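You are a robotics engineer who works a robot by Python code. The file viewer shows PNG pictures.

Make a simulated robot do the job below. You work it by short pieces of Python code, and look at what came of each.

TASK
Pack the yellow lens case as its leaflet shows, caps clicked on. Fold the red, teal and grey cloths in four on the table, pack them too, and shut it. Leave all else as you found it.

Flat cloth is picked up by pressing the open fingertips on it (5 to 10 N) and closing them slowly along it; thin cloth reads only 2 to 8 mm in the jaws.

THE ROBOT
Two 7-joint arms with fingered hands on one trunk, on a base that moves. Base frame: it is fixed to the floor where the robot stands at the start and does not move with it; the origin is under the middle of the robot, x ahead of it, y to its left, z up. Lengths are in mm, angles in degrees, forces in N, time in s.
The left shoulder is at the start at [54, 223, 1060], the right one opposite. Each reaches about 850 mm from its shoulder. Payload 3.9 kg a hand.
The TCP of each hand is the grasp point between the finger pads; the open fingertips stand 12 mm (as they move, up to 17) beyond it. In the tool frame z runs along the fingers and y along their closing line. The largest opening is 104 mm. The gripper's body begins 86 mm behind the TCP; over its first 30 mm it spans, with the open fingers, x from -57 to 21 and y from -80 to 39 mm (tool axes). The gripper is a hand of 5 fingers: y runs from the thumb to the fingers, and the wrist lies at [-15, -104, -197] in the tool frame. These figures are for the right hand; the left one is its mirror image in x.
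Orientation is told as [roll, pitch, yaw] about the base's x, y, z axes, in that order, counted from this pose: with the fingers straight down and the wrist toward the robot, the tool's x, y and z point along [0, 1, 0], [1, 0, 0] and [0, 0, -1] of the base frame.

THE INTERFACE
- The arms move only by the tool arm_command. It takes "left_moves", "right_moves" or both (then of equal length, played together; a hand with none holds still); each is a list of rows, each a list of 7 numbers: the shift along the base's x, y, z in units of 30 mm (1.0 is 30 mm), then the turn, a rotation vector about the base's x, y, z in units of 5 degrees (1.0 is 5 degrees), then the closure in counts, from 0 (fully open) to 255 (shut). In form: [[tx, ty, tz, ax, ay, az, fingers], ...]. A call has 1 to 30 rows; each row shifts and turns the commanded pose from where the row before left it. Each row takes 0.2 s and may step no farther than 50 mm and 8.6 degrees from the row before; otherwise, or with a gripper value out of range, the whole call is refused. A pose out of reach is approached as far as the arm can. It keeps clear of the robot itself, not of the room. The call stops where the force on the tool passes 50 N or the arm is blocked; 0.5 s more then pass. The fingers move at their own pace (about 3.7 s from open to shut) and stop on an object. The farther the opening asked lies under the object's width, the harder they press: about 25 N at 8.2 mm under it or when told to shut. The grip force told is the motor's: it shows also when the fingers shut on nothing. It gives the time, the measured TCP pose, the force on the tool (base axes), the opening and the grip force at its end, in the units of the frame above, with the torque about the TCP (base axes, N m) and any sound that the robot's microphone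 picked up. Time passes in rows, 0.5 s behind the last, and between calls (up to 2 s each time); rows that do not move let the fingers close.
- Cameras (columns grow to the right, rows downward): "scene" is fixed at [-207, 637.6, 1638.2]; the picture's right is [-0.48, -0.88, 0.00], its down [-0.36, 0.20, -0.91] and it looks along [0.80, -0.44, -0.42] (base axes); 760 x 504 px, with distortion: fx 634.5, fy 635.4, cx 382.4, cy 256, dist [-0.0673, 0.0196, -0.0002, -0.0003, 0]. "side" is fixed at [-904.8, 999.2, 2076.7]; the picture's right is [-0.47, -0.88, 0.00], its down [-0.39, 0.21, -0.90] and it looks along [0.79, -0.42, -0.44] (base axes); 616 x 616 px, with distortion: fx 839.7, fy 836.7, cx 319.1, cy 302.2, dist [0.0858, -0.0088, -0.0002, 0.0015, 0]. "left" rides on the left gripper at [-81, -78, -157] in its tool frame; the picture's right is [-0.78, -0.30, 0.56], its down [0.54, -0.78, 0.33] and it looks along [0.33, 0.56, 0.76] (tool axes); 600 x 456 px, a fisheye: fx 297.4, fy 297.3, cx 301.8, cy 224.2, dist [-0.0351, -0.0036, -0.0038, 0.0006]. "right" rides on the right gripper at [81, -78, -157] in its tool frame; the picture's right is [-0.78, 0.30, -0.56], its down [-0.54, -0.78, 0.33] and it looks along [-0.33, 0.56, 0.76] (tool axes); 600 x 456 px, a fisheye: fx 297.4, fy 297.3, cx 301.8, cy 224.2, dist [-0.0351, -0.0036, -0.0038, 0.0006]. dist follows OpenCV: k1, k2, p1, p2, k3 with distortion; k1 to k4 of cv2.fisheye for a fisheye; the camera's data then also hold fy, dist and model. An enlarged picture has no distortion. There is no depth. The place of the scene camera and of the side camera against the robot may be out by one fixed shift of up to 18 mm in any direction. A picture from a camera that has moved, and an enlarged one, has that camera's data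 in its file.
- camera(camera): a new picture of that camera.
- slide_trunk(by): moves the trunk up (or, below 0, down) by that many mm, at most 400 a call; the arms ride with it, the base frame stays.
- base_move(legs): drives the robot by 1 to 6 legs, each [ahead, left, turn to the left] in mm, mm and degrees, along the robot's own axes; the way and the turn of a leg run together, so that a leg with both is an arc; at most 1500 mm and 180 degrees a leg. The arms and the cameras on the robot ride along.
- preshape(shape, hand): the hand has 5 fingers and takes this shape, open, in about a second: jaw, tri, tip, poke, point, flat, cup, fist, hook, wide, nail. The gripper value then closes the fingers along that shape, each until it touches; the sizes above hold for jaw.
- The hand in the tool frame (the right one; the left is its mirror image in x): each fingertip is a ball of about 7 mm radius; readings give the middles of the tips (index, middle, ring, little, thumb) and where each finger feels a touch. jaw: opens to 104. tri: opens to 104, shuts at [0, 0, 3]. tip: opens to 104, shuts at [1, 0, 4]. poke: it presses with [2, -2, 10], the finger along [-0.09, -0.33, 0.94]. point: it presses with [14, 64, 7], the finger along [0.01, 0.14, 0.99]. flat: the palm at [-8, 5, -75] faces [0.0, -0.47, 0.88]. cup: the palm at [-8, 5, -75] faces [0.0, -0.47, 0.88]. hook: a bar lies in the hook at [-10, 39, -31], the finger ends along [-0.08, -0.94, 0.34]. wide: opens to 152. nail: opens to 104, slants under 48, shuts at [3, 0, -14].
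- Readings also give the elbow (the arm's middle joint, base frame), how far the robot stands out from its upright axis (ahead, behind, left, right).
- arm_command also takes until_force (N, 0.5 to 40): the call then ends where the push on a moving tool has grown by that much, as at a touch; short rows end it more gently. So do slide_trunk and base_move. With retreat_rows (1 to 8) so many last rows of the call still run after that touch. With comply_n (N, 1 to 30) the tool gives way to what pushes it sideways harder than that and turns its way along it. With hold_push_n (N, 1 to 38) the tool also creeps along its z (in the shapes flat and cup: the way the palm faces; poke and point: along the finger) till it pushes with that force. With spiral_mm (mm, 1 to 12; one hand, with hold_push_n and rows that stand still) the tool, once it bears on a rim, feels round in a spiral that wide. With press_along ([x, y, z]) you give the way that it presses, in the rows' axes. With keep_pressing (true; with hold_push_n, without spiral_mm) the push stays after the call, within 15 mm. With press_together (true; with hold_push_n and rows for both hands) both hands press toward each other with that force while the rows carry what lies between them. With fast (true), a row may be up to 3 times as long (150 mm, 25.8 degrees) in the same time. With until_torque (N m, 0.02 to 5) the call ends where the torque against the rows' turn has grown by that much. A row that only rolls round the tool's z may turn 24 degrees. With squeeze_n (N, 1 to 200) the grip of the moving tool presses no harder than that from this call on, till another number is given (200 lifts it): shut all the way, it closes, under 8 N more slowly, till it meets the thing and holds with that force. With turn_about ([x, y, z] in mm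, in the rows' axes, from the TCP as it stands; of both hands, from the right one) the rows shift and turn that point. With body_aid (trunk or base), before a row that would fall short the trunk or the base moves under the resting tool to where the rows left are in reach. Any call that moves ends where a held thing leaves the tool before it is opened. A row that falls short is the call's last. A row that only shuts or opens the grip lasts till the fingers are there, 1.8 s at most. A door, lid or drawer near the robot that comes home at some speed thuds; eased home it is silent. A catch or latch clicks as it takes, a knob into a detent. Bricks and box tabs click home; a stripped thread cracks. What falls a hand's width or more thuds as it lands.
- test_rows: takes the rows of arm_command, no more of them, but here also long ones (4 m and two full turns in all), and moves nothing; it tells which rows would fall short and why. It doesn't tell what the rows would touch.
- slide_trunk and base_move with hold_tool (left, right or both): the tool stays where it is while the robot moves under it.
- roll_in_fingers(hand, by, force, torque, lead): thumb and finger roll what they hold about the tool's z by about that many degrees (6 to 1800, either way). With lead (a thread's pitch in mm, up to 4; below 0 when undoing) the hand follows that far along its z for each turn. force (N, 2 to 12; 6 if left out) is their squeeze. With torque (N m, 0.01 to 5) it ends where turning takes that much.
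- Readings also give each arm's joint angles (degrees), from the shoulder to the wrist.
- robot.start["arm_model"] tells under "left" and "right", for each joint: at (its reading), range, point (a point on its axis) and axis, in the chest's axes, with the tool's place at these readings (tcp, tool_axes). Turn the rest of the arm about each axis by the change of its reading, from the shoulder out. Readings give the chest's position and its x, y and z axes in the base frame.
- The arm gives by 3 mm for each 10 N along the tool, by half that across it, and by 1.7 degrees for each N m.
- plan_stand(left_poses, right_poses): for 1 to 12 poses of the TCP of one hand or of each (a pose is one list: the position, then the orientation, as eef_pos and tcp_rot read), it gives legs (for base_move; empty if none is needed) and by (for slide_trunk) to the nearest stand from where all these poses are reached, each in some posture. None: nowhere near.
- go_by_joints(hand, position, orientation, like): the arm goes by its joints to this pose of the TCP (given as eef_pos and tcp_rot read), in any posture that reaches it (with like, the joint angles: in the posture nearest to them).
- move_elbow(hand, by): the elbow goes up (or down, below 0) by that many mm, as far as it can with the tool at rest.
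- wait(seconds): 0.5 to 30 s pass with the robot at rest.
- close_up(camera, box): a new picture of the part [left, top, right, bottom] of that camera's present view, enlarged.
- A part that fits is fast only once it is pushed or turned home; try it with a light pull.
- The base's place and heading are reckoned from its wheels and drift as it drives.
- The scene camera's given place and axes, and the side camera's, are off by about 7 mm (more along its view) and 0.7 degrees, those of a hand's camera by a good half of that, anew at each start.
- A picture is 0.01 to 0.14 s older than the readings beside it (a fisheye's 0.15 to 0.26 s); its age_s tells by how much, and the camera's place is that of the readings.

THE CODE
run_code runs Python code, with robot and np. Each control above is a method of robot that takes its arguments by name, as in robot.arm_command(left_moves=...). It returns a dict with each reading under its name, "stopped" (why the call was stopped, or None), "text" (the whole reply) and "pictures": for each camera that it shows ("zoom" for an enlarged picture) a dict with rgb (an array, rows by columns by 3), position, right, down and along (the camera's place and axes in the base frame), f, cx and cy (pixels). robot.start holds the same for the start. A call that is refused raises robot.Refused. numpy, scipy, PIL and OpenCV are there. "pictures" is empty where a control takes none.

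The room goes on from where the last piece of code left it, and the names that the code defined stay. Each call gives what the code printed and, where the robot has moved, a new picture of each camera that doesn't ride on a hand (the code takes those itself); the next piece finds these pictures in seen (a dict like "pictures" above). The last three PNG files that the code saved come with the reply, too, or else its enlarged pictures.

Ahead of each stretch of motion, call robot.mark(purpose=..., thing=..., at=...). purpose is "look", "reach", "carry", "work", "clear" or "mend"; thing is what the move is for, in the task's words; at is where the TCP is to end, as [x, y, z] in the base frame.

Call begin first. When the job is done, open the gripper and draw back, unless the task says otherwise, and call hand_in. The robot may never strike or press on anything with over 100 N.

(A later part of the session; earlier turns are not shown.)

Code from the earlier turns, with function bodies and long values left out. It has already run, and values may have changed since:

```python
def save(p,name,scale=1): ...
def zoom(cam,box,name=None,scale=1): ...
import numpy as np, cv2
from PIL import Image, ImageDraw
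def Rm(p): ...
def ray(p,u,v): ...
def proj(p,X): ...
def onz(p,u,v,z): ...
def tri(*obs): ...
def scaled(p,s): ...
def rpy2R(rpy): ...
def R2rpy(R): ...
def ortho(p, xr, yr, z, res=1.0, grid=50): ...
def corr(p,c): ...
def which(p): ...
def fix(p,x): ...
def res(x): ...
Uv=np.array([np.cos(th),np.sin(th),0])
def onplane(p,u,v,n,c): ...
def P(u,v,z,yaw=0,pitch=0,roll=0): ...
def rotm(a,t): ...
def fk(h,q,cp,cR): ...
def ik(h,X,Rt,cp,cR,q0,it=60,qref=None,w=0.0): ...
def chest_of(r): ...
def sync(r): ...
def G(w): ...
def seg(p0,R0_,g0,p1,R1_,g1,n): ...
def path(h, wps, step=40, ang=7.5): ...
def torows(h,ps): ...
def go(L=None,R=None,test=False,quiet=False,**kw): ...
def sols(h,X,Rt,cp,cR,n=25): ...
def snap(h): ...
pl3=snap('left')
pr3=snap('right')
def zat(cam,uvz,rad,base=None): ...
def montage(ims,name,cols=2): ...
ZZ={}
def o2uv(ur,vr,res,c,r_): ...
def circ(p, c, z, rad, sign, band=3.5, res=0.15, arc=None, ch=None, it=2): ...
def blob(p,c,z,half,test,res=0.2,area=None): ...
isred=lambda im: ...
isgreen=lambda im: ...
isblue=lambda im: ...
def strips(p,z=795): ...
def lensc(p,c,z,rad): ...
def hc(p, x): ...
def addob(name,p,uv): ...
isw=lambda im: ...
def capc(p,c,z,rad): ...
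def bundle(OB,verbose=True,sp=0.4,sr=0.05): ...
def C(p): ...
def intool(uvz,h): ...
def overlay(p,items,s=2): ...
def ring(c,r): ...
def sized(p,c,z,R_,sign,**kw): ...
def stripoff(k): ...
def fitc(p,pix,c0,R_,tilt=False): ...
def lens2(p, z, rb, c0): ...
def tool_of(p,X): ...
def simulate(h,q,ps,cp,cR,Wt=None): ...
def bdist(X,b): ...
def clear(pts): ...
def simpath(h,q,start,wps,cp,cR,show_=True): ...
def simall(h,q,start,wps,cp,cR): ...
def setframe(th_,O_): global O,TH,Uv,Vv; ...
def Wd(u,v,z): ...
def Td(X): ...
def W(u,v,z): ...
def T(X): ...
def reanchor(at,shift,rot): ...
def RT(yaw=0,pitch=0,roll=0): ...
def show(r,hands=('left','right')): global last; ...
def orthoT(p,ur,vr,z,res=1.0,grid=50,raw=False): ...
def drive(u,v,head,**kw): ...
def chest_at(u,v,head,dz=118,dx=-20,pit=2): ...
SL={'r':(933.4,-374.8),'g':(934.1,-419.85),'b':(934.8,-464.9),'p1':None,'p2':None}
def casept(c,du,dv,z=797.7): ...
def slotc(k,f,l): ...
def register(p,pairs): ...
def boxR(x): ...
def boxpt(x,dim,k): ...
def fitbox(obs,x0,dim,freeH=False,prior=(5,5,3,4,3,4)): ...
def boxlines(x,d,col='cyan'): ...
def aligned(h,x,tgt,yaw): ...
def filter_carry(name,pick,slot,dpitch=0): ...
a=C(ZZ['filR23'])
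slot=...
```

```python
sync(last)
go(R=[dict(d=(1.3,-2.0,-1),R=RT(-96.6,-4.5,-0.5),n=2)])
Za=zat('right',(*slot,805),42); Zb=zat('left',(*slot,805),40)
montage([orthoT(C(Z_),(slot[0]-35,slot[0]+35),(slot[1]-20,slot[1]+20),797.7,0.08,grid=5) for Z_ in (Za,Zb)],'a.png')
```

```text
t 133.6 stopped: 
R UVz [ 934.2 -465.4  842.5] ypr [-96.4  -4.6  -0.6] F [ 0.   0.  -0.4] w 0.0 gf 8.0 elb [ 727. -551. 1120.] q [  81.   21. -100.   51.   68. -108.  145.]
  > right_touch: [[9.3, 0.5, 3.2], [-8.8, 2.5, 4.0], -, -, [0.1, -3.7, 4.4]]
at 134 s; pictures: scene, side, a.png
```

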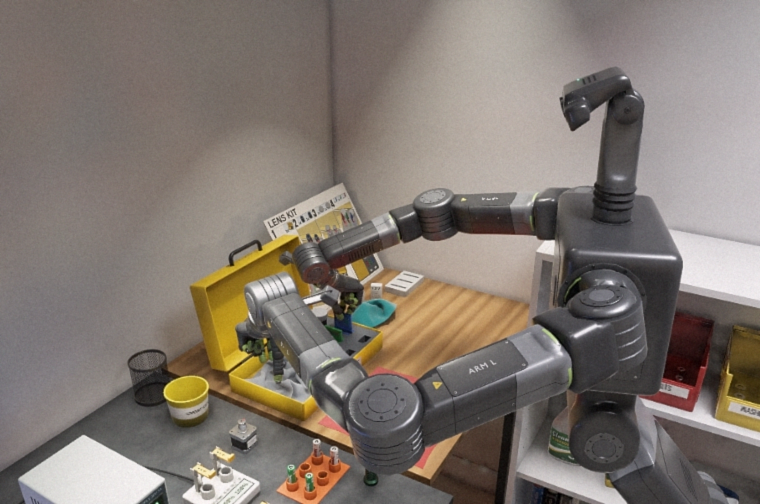

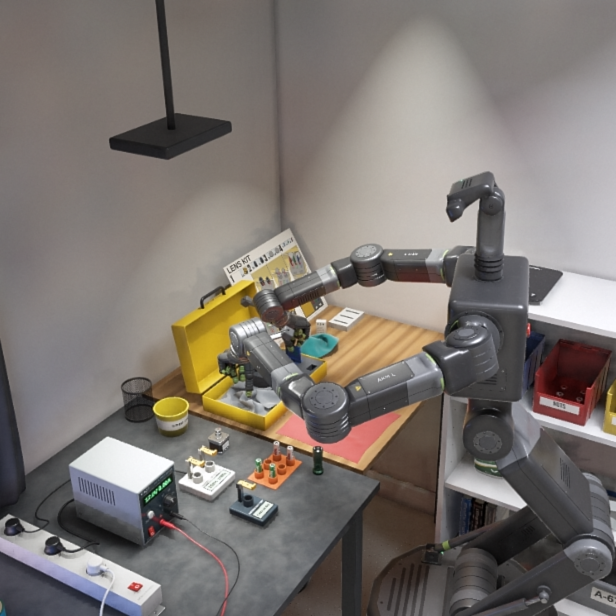

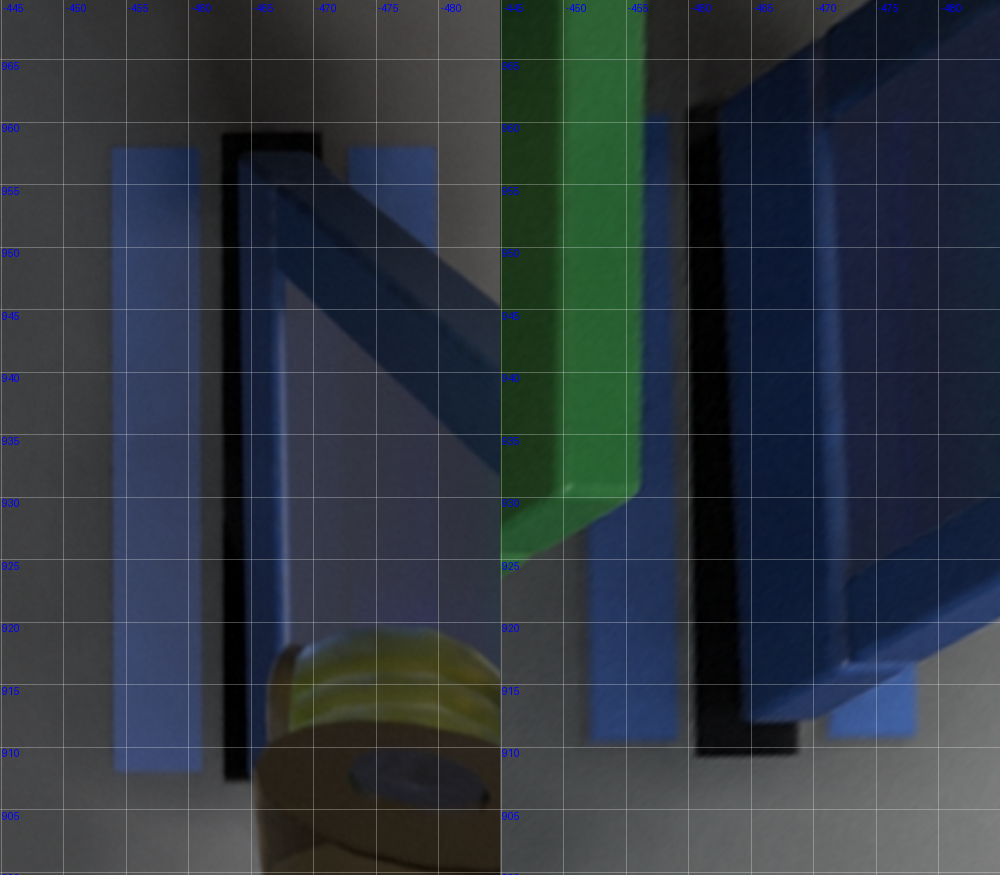

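```python
sync(last)
go(R=[dict(d=(-0.2,0.2,-26),step=4)],until_force=3)
montage([zat('right',(*SL['b'],810),55)['rgb'],zat('left',(*SL['b'],810),50)['rgb']],'a.png')
ZZ['pkL']=zat('left',(866,-418,798),70)
orthoT(C(ZZ['pkL']),(840,890),(-490,-350),797.7,0.12,grid=10).save('b.png')
```

```text
t 134.6 stopped: stopped in row 3 (right hand): the force on the tool changed by as much as was asked; the 
R UVz [ 934.8 -465.4  840.1] ypr [-96.4  -4.6  -0.7] F [-0.1 -0.1 -0.1] w 0.0 gf 7.6 elb [ 727. -551. 1119.] q [  81.   20. -100.   50.   68. -108.  145.]
  > right_touch: [[8.8, 0.9, 3.6], [-8.8, 2.7, 3.8], -, -, [1.9, -3.9, 3.7]]
at 135 s; pictures: scene, side, a.png, b.png
```

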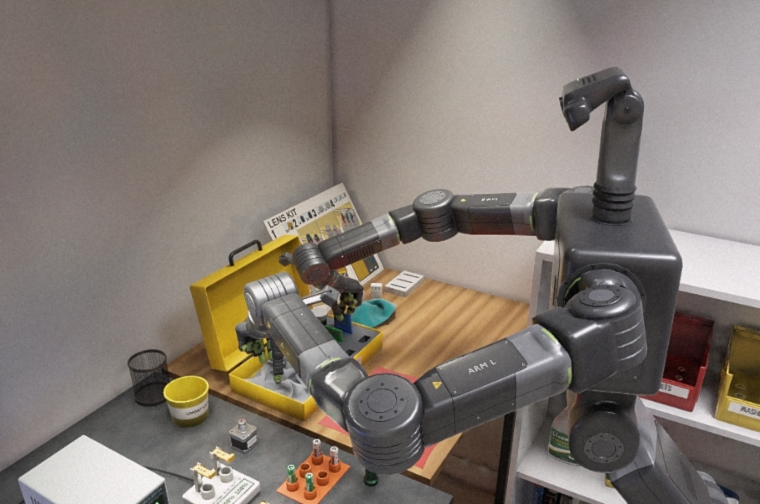

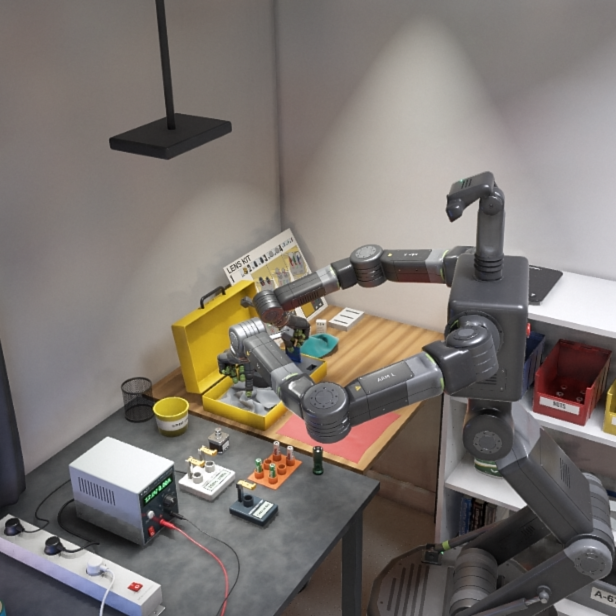

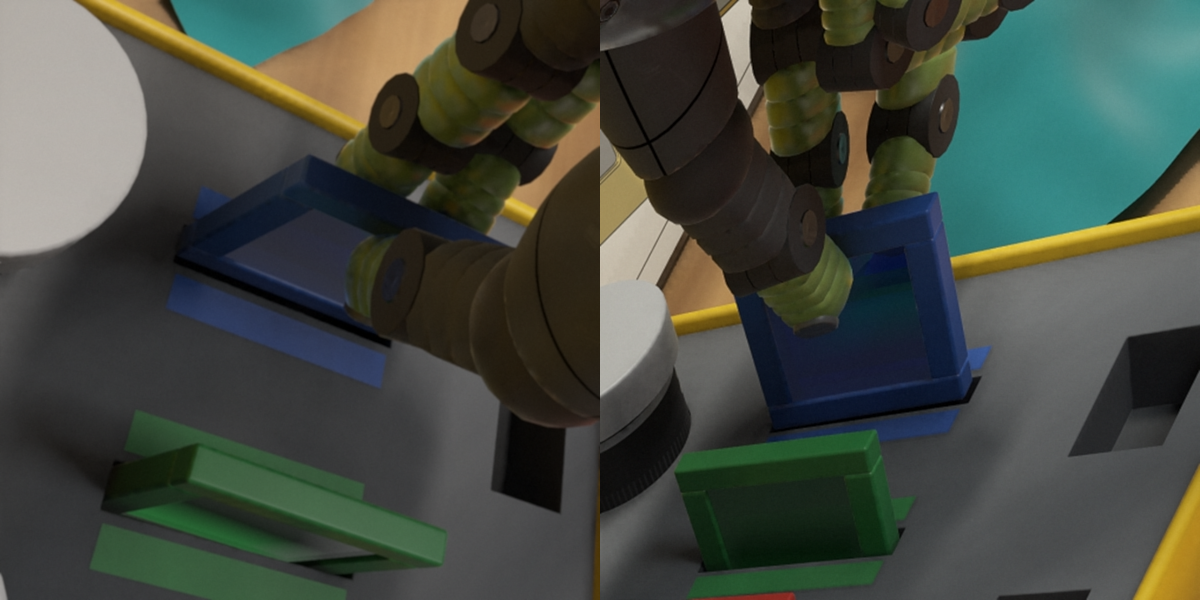

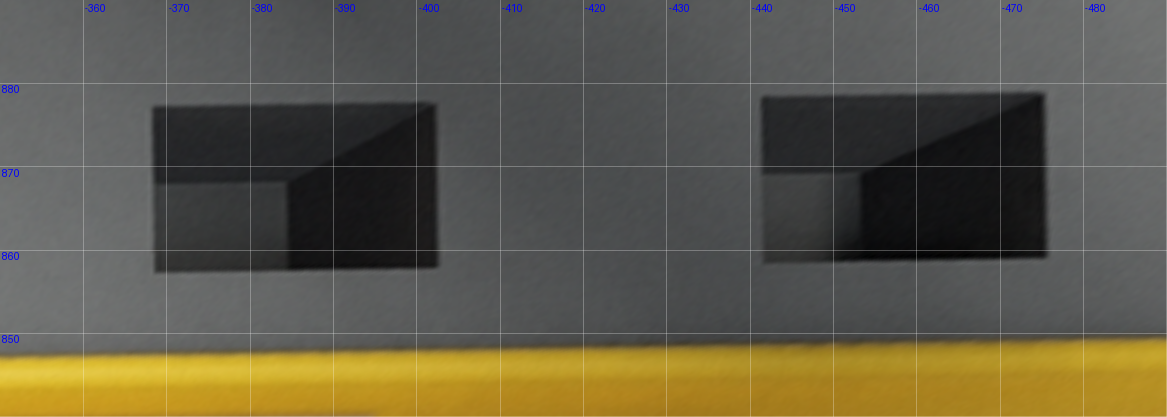

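```python
Za=zat('right',(*slot,805),42); Zb=zat('left',(*slot,805),40)
montage([orthoT(C(Z_),(slot[0]-35,slot[0]+35),(slot[1]-20,slot[1]+20),797.7,0.08,grid=5) for Z_ in (Za,Zb)],'a.png')
```

```text
at 135 s; pictures: a.png
```

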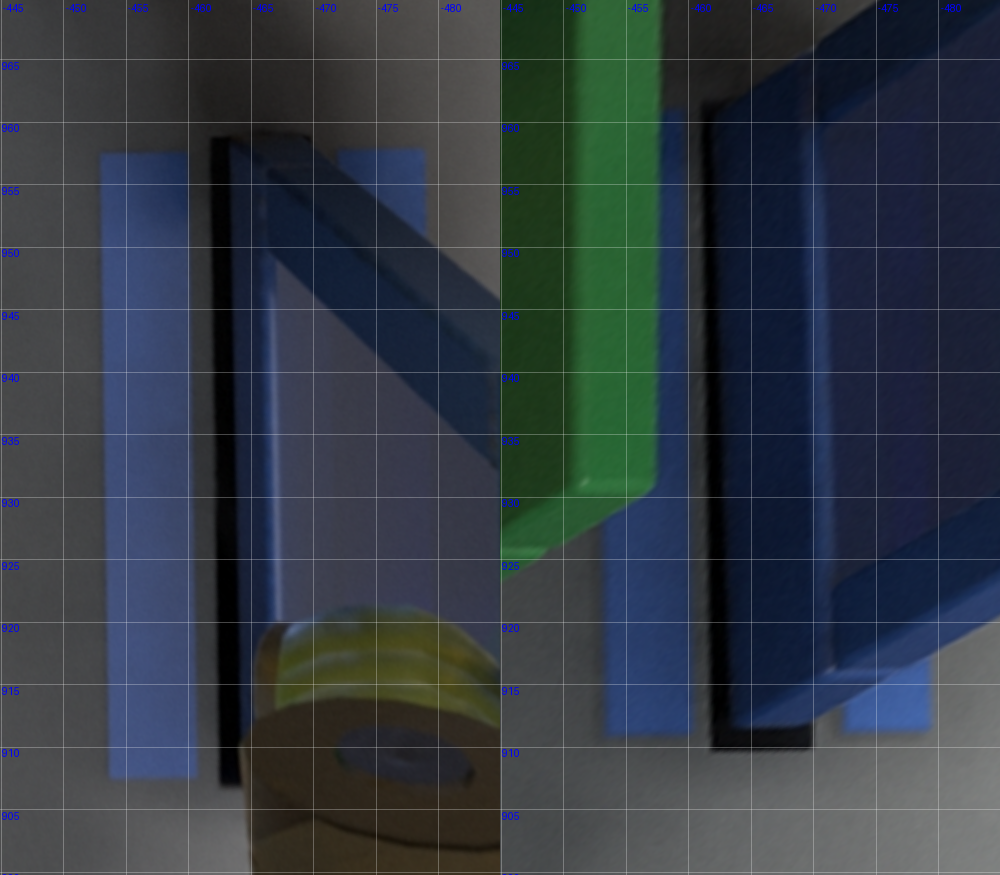

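```python
sync(last)
go(R=[dict(d=(-1.3,0.4,1),n=2),dict(n=1),dict(d=(0,0,-24),step=4)],until_force=3)
montage([zat('right',(*SL['b'],810),55)['rgb'],zat('left',(*SL['b'],810),50)['rgb']],'a.png')
cp,cR=chest_of(last); q=np.array(last['right_joint angles']); stp=(np.array(last['right_eef_pos']),rpy2R(last['right_tcp_rot']))
print('A'); simpath('right',q,stp,[('up',(934,-465,865),RT(-96,-4)),('b1',(1017,-663,840),RT(-83)),('b1',(1017,-663,787),RT(-83)),('up',(1017,-663,850),RT(-83)),('via',(880,-500,880),RT(-20)),('p1',(866,-385,870),RT(1)),('p1',(866,-385,818),RT(1)),('up',(866,-385,870),RT(1)),('b2',(995,-725,850),RT(-67)),('b2',(995,-725,787),RT(-67)),('p2',(868,-458,870),RT(1)),('p2',(868,-458,818),RT(1))],cp,cR)
```

```text
t 136.2 stopped: stopped in row 6 (right hand): the force on the tool changed by as much as was asked; the 
R UVz [ 933.5 -464.9  840. ] ypr [-96.4  -4.6  -0.7] F [-0.1  0.3 -0.2] w 0.0 gf 7.7 elb [ 727. -551. 1118.] q [  81.   21.  -99.   51.   67. -108.  145.]
  > right_touch: [[7.2, 1.6, 4.9], [-9.5, 2.7, 3.3], -, -, [1.1, -3.8, 3.7]]
A
up err 0.2 q [  83.   22.  -99.   54.   68. -110.  146.] elb [ 731. -561. 1130.] {'shelf': 88, 'scale': 75, 'wall': 288, 'lid': 88}
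b1 err 0.2 q [  82.   39. -102.   44.   62.  -84.  113.] elb [ 716. -654. 1130.] {'shelf': 66, 'scale': 61, 'wall': 195, 'lid': 44}
b1 err 0.3 q [  76.   34. -102.   34.   62.  -78.  112.] elb [ 716. -628. 1098.] {'shelf': 59, 'scale': 60, 'wall': 206, 'lid': 48}
up err 0.2 q [  83.   39. -102.   45.   62.  -86.  113.] elb [ 715. -658. 1135.] {'shelf': 63, 'scale': 61, 'wall': 191, 'lid': 47}
via err 0.2 q [  90.   57. -108.  111.   44.  -78.  103.] elb [ 673. -748. 1170.] {'shelf': 67, 'scale': 52, 'wall': 101, 'lid': 63}
p1 err 0.0 q [  89.   45. -108.  108.   43.  -71.   95.] elb [ 708. -684. 1163.] {'shelf': 73, 'scale': 54, 'wall': 116, 'lid': 216}
p1 err 0.0 q [  83.   42. -110.  104.   37.  -67.   98.] elb [ 710. -674. 1137.] {'shelf': 66, 'scale': 59, 'wall': 169, 'lid': 225}
up err 0.0 q [  89.   45. -108.  108.   43.  -71.   95.] elb [ 708. -684. 1163.] {'shelf': 71, 'scale': 61, 'wall': 165, 'lid': 225}
b2 err 0.2 q [  85.   56. -105.   64.   57.  -75.  105.] elb [ 676. -741. 1152.] {'shelf': 65, 'scale': 49, 'wall': 96, 'lid': 133}
b2 err 0.1 q [  78.   51. -106.   56.   57.  -68.  107.] elb [ 684. -721. 1122.] {'shelf': 52, 'scale': 46, 'wall': 117, 'lid': 132}
p2 err 0.2 q [  90.   57. -109.  113.   41.  -66.   90.] elb [ 674. -746. 1168.] {'shelf': 55, 'scale': 45, 'wall': 88, 'lid': 136}
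p2 err 0.0 q [  84.   54. -111.  108.   34.  -62.   94.] elb [ 679. -735. 1146.] {'shelf': 62, 'scale': 49, 'wall': 108, 'lid': 223}
at 136 s; pictures: scene, side, a.png
```

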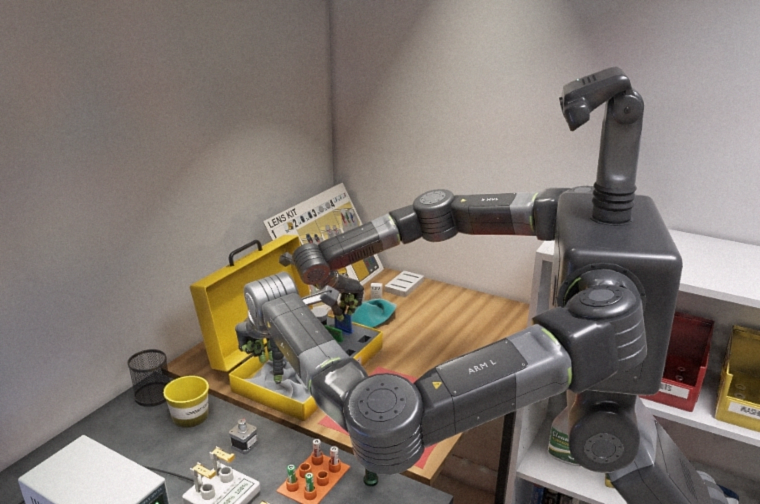

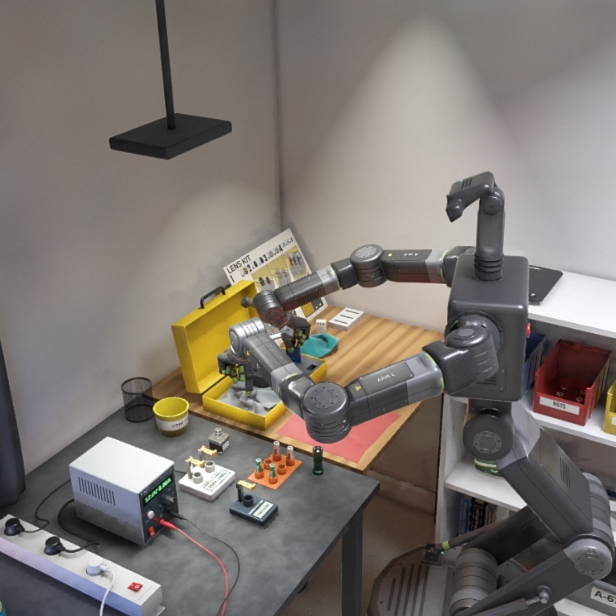

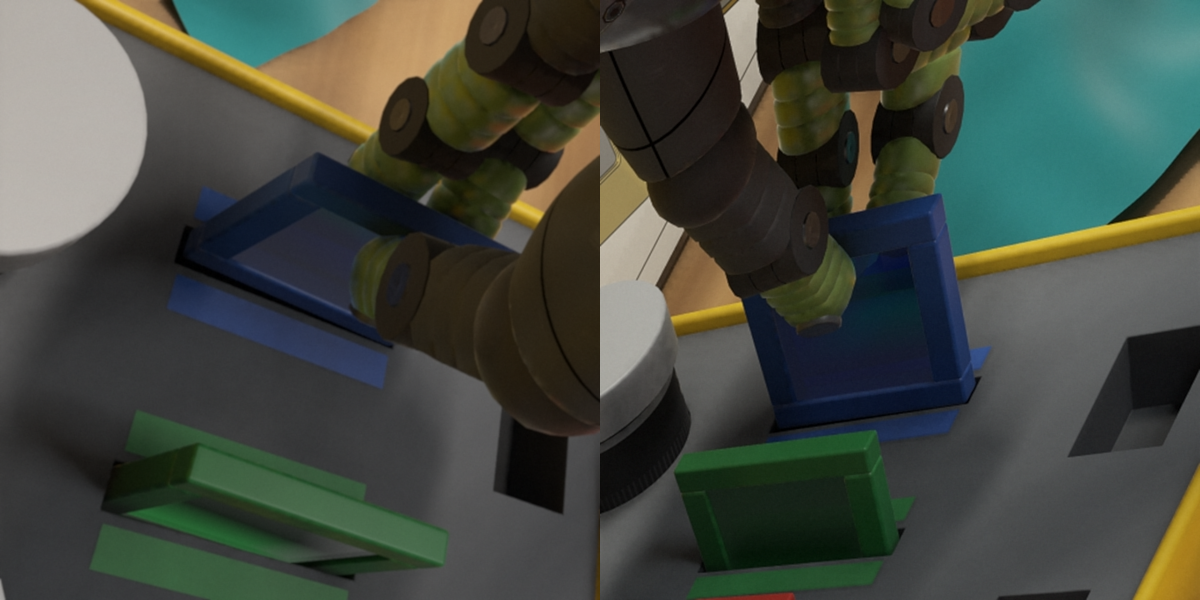

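```python
Za=zat('right',(*slot,805),42); Zb=zat('left',(*slot,805),40)
def bright(im,g=0.6): return Image.fromarray((255*(np.array(im)/255.)**g).astype(np.uint8))
montage([bright(orthoT(C(Z_),(slot[0]-35,slot[0]+35),(slot[1]-20,slot[1]+20),797.7,0.08,grid=5)) for Z_ in (Za,Zb)],'a.png')
montage([bright(zat('right',(960,-465,800),14)['rgb']),bright(zat('left',(909,-465,800),14)['rgb'])],'b.png')
print(last['text'])
```

```text
time: 136.2
left_eef_pos: [732.6, 367.1, 960.0]
left_tcp_rot: [0.0, -0.2, -3.3]
left_ft_force: [0.6, 0.9, 0.7]
left_moment: [-0.1, 0.18, -0.03]
left_grip_width: 55.3
left_grip_force: 0.1
left_shape: tri
left_fingertips: [[-9.5, 34.9, 4.5], [8.7, 35.4, 3.5], [24.7, -7.2, -55.2], [36.6, -8.5, -62.0], [0.4, -35.4, 3.1]]
left_joint angles: [76.5, 35.9, -70.2, 84.4, 81.8, -62.3, -8.9]
left_elbow: [330.0, 342.0, 1115.0]
right_eef_pos: [1035.7, 90.9, 840.0]
right_tcp_rot: [-0.7, -4.6, -64.5]
right_ft_force: [-0.3, 0.2, -0.2]
right_moment: [-0.01, -0.04, 0.01]
right_grip_width: 0.0
right_grip_force: 7.7
right_shape: tri
right_fingertips: [[8.3, 6.0, 5.5], [-8.7, 8.3, 3.7], [-25.6, -3.4, -65.7], [-37.0, -6.1, -70.6], [1.0, -9.0, 3.4]]
right_touch: [[7.2, 1.6, 4.9], [-9.5, 2.7, 3.3], -, -, [1.1, -3.8, 3.7]]
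right_joint angles: [80.7, 20.6, -99.3, 50.9, 67.3, -108.1, 145.2]
right_elbow: [906.0, -91.0, 1118.0]
right joints allow a turn about the tool's z of: [30.0, -140.0]
trunk travel left (down, up): [-298.0, 94.0]
robot x, y, heading: [448.0, -135.0, 50.1]
stands out: [650.0, 370.0, 480.0, 390.0]
chest position: [440.3, -149.1, 1183.0]
chest axes: [[0.6422, 0.7657, -0.0362], [-0.7662, 0.6426, 0.0001], [0.0233, 0.0276, 0.9993]]
stopped in row 6 (right hand): the force on the tool changed by as much as was asked; the commanded pose now lies on the row's line, as far along as the tool got
at 136 s; pictures: a.png, b.png
```

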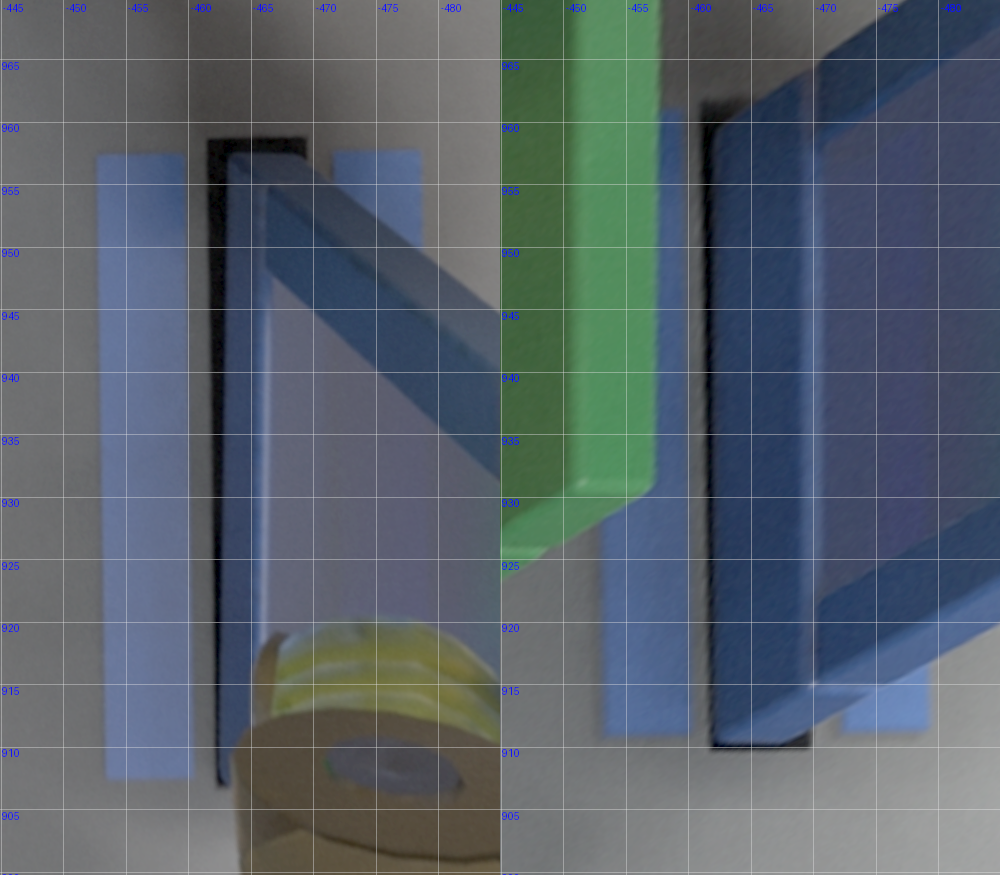

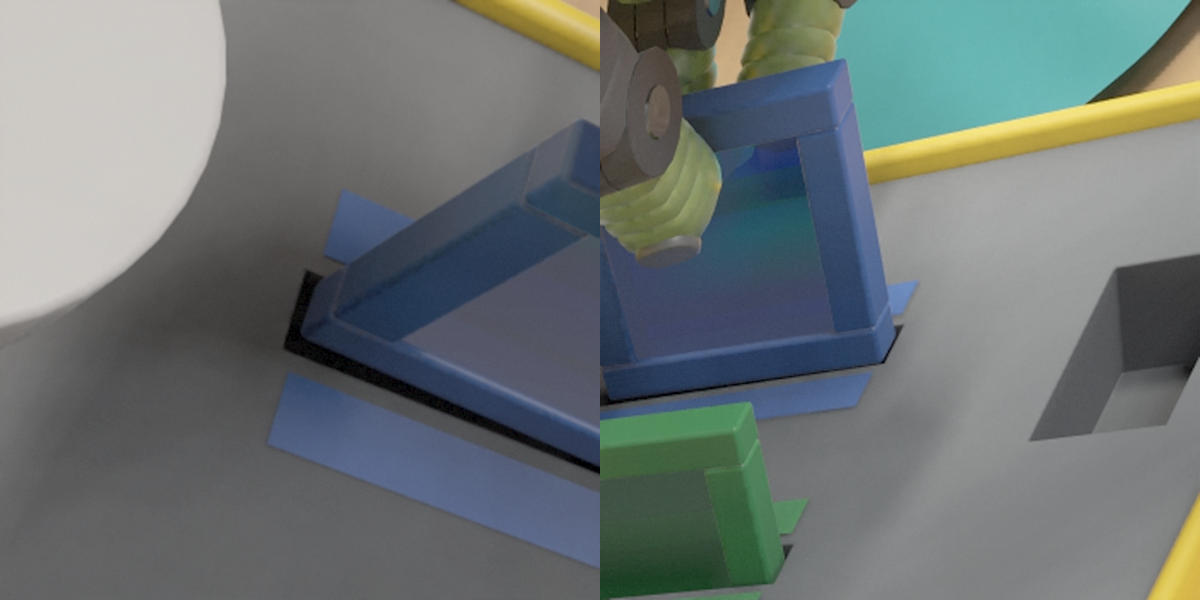

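```python
sync(last)
go(R=[dict(d=(0.6,-0.3,0.5),R=RT(-95.4,-4.6,-0.7),n=2),dict(n=2),dict(d=(0,0,-4),step=1.4),dict(d=(0,0,-20),step=4)],until_force=3.5)
Za=zat('right',(*slot,805),42); Zb=zat('left',(*slot,805),40)
montage([bright(orthoT(C(Z_),(slot[0]-35,slot[0]+35),(slot[1]-20,slot[1]+20),797.7,0.08,grid=5)) for Z_ in (Za,Zb)],'a.png')
```

```text
t 139.4 stopped: stopped in row 12 (right hand): the force on the tool changed by as much as was asked; the
R UVz [ 933.6 -465.2  821.5] ypr [-95.9  -4.6  -0.7] F [-0.1 -0.1  1.4] w 0.0 gf 8.0 elb [ 725. -546. 1107.] q [  79.   20.  -99.   48.   66. -106.  144.]
  > right_touch: [[7.9, 0.8, 5.2], [-9.4, 2.7, 3.8], -, -, [0.4, -3.7, 4.2]]
at 139 s; pictures: scene, side, a.png
```

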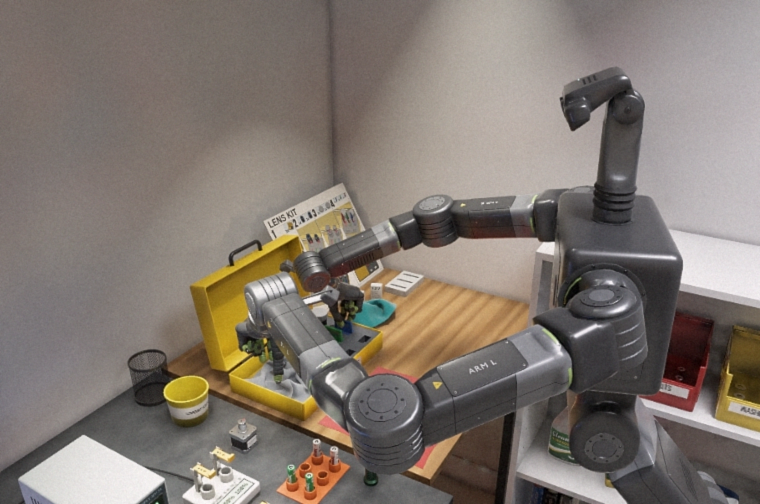

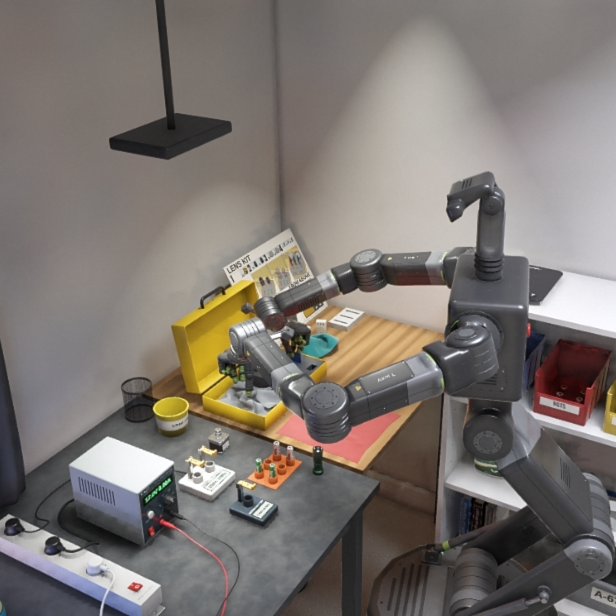

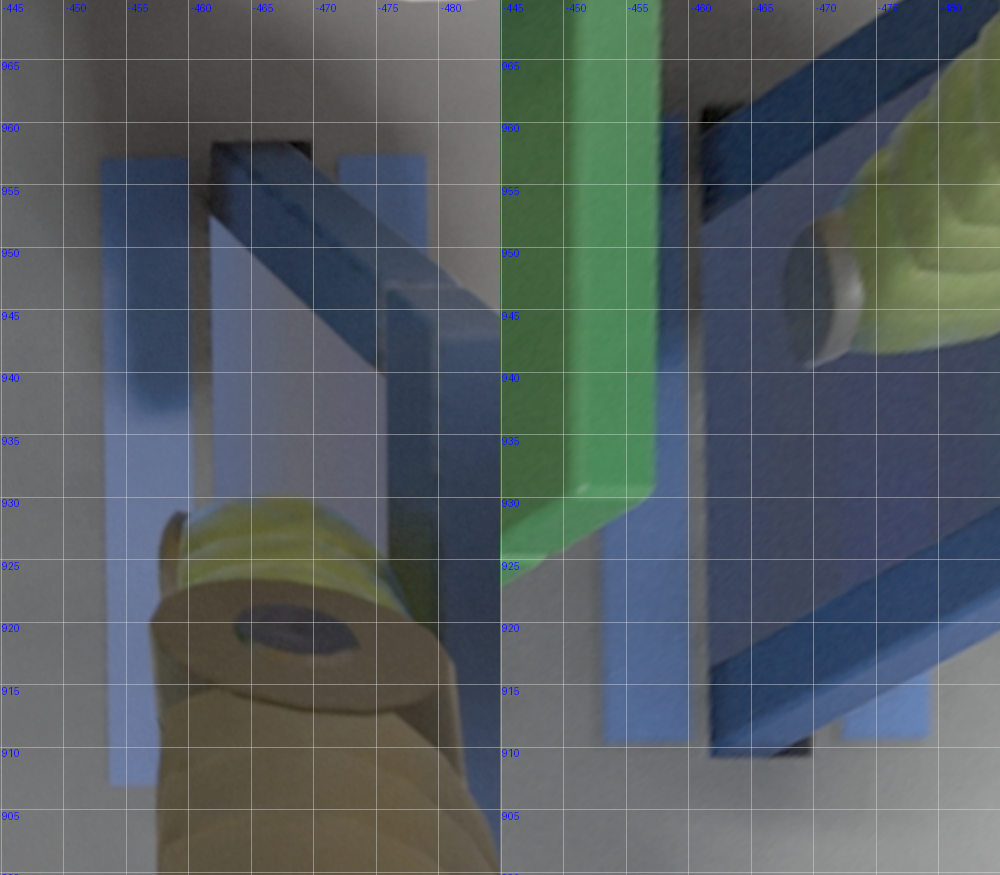

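```python
X,e=tri((scaled(pl3,2),667,115),(scaled(pr3,2),221,75)); a_=np.radians(31); print('leaflet top',X@[np.cos(a_),np.sin(a_),0],X@[-np.sin(a_),np.cos(a_),0],X[2],e)
Ul=X@[np.cos(a_),np.sin(a_),0]; print('leaflet U at z 915',1072+(Ul-1072)*(915-750)/(X[2]-750))
sync(last)
robot.mark(purpose='clear',thing='blue filter',at=list(W(934,-465,862)))
go(R=[dict(g=G(17),n=1),dict(d=(0,0,42),step=21)],quiet=True)
robot.mark(purpose='reach',thing='battery',at=list(W(1017.5,-663,788)))
go(R=[dict(p=(965,-600,860),R=RT(-88,-1),g=G(32)),dict(p=(1010,-663,828),R=RT(-84.5,-1),step=25)])
ZZ['batR24']=zat('right',(1010,-690,790),60)
montage([ZZ['batR24']['rgb'],orthoT(C(ZZ['batR24']),(965,1045),(-750,-640),796,0.14,grid=10)],'a.png')
save(zat('left',(933,-420,810),85),'b.png')
```

```text
leaflet top 1213.543610896069 -511.5934366792937 1015.1 [0.7, 0.7]
leaflet U at z 915 1160.0976831303333
t 144.3 stopped: 
R UVz [1009.6 -662.6  827.8] ypr [-84.5  -1.    0.2] F [ 0.2 -0.   0. ] w 31.8 gf 0.0 elb [ 712. -655. 1124.] q [  80.   39. -101.   45.   61.  -85.  117.]
at 144 s; pictures: scene, side, a.png, b.png
```

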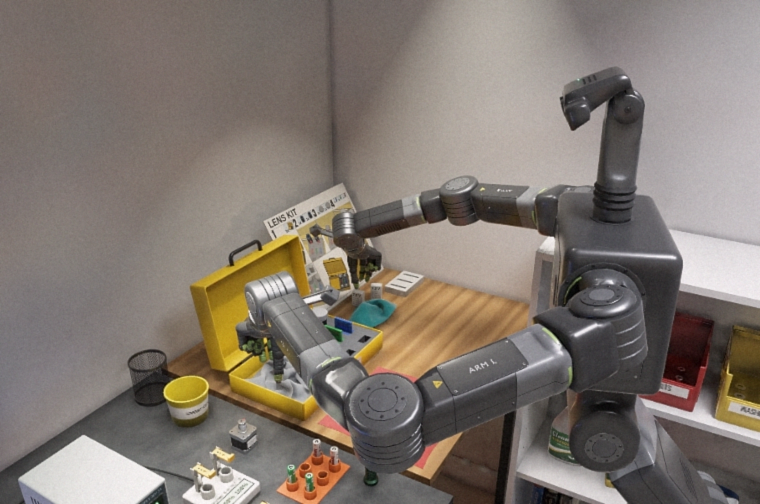

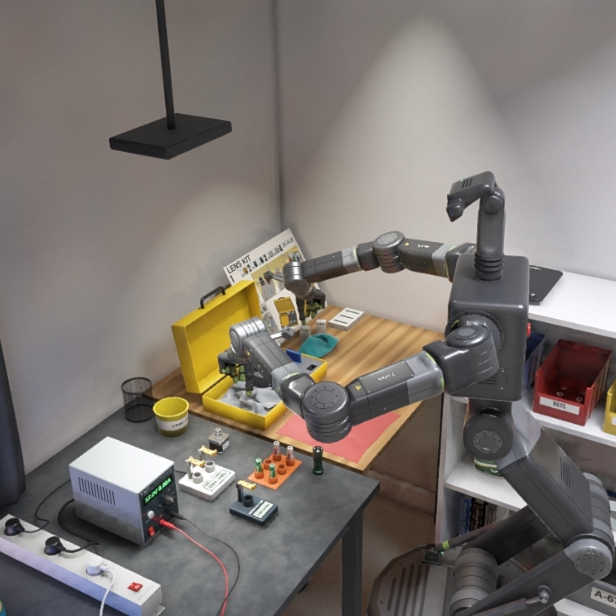

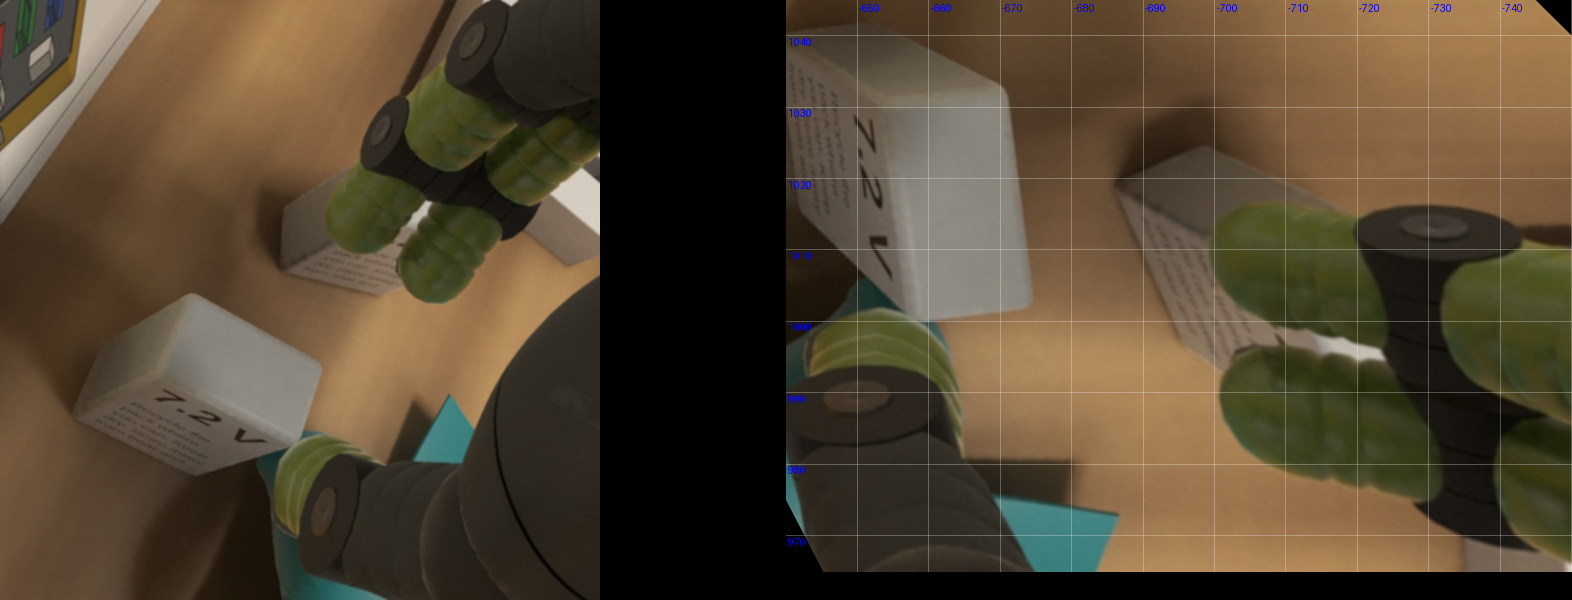

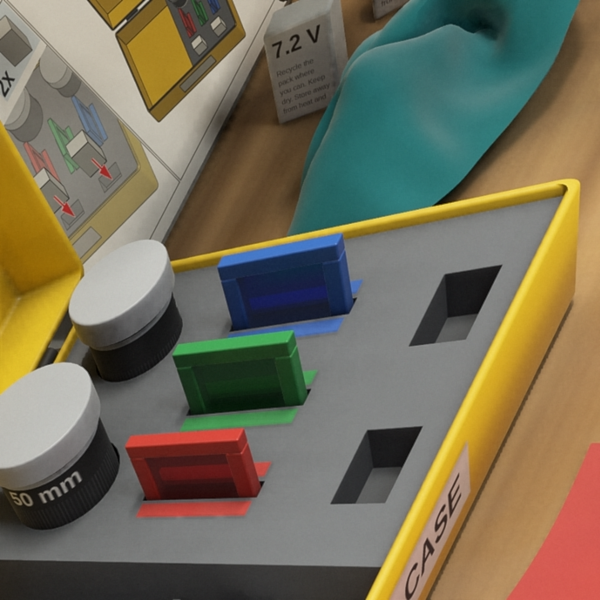

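```python
SL['p1']=(866.4,-385.3); SL['p2']=(867.5,-458.3)
sync(last)
go(R=[dict(p=(1016.4,-664,812),R=RT(-84,-1),n=2),dict(p=(1016.4,-664.1,788),n=2),dict(g=255,n=1)],squeeze_n=10)
assert last['right_grip_width']>8
sync(last); slot=SL['p1']
robot.mark(purpose='carry',thing='battery',at=list(W(*slot,816)))
go(R=[dict(d=(0,0,30),step=15),dict(p=(995,-650,855),R=RT(-76,-1)),dict(p=(870,-520,860),R=RT(-25,-1)),dict(p=(866,-400,856),R=RT(0,-1)),dict(p=(*slot,841),step=10)])
def pocketview(slot):
    Za=zat('right',(*slot,808),38); Zb=zat('left',(*slot,808),36)
    montage([bright(orthoT(C(Z_),(slot[0]-25,slot[0]+25),(slot[1]-30,slot[1]+30),797.7,0.08,grid=5),0.8) for Z_ in (Za,Zb)],'a.png')
    montage([Za['rgb'],Zb['rgb']],'b.png')
    print('cams',T(Za['position']),T(Zb['position'])); return Za,Zb
Za,Zb=pocketview(slot)
```

```text
t 147.2 stopped: 
R UVz [1016.8 -664.1  787.9] ypr [-84.   -1.    0.2] F [-0.1 -0.1 -0.1] w 12.9 gf 9.5 elb [ 714. -626. 1097.] q [  75.   33. -100.   34.   60.  -79.  113.]
  > right_touch: [[9.9, 7.6, 4.1], [-8.7, 6.8, 3.9], -, -, [-0.5, -11.1, 2.2]]
t 151.8 stopped: 
R UVz [ 865.7 -384.9  841.2] ypr [ 0.3 -0.9  0.3] F [-0.1 -0.1 -0.3] w 12.6 gf 10.2 elb [ 707. -680. 1149.] q [  85.   44. -109.  106.   38.  -70.   98.]
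  > right_touch: [[8.8, 7.5, 4.3], [-9.0, 7.3, 4.5], -, -, [-0.1, -11.6, 2.8]]
cams [ 785.  -304.4  997. ] [ 710.8  -91.5 1116.5]
at 152 s; pictures: scene, side, a.png, b.png
```

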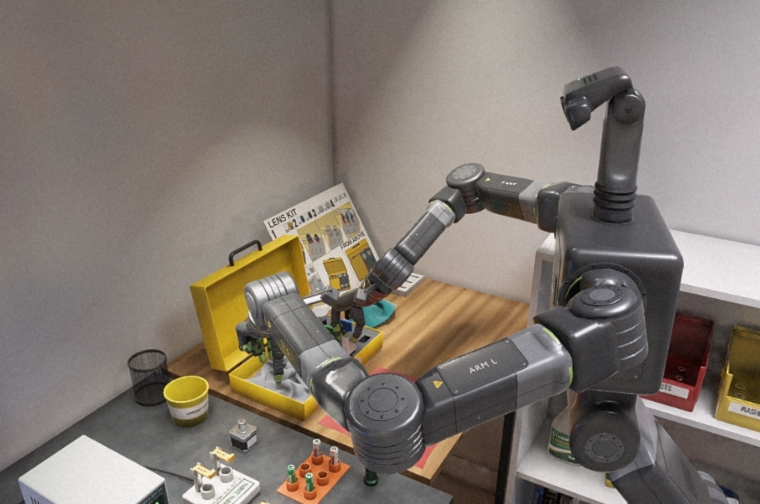

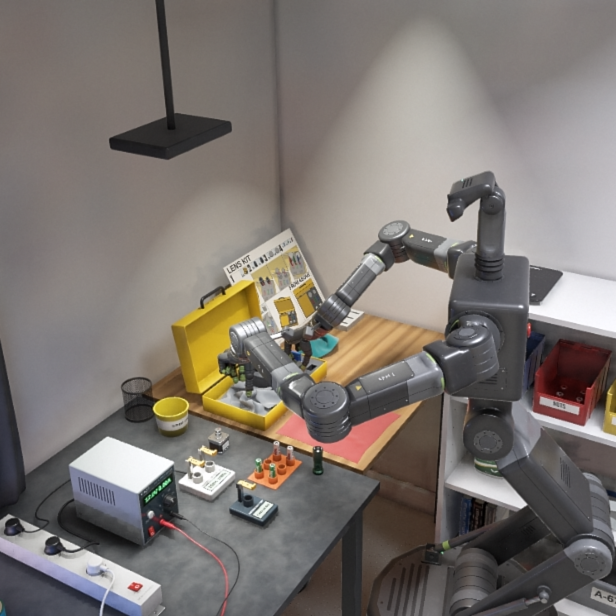

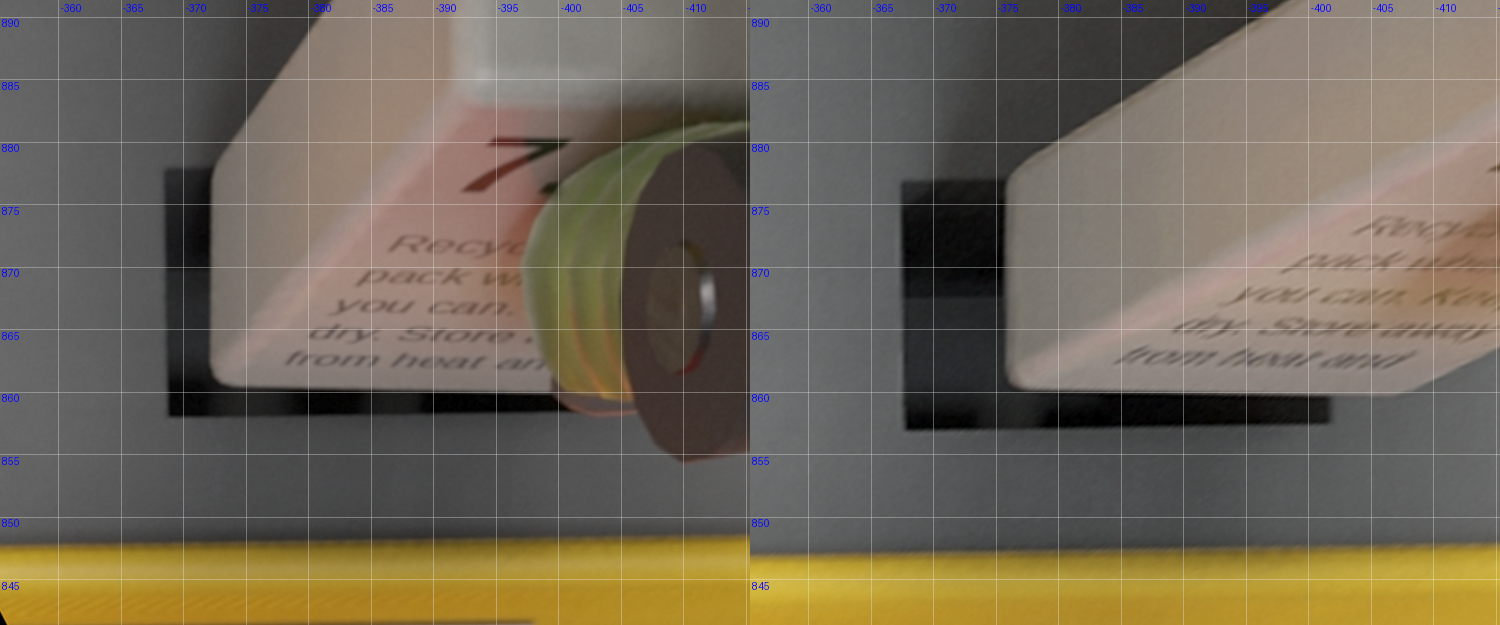

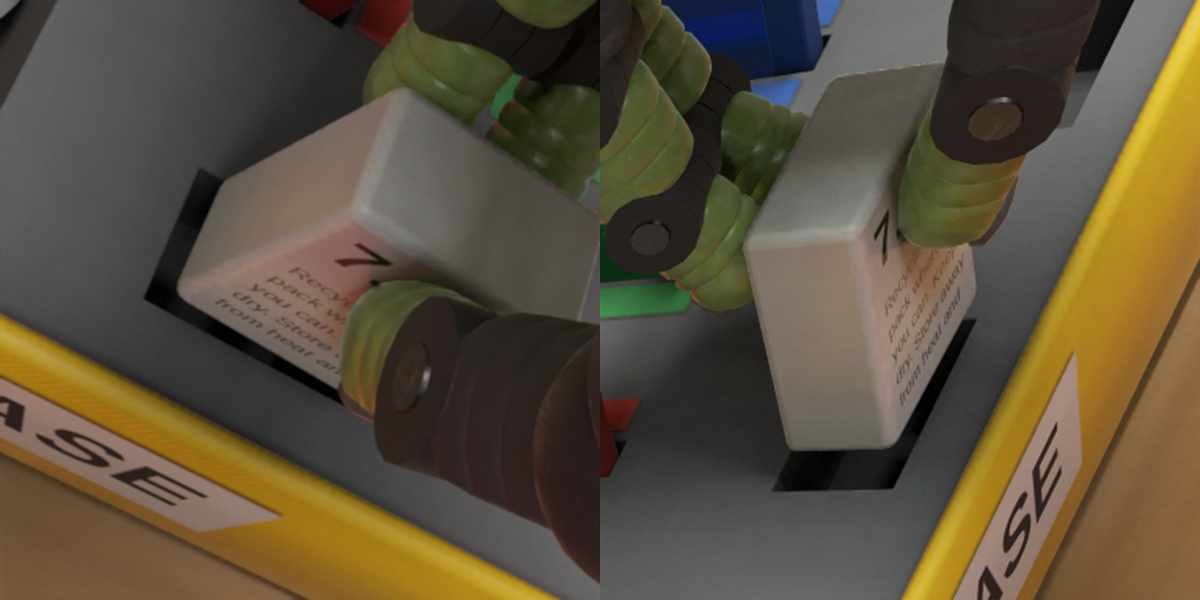

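```python
sync(last)
go(R=[dict(d=(2.3,0,-3.5),R=RT(2.3,-0.9,0.3),n=2)])
Za,Zb=pocketview(slot)
```

```text
t 152.7 stopped: 
R UVz [ 868.2 -386.1  837.1] ypr [ 2.3 -0.8 -0.1] F [ 0.   0.  -0.8] w 12.6 gf 10.2 elb [ 706. -681. 1148.] q [  85.   44. -109.  106.   37.  -68.   96.]
  > right_touch: [[9.0, 7.2, 3.9], [-9.2, 7.0, 4.3], -, -, [-0.5, -11.4, 3.1]]
cams [ 784.9 -307.2  992.5] [ 710.8  -91.7 1116.5]
at 153 s; pictures: scene, side, a.png, b.png
```

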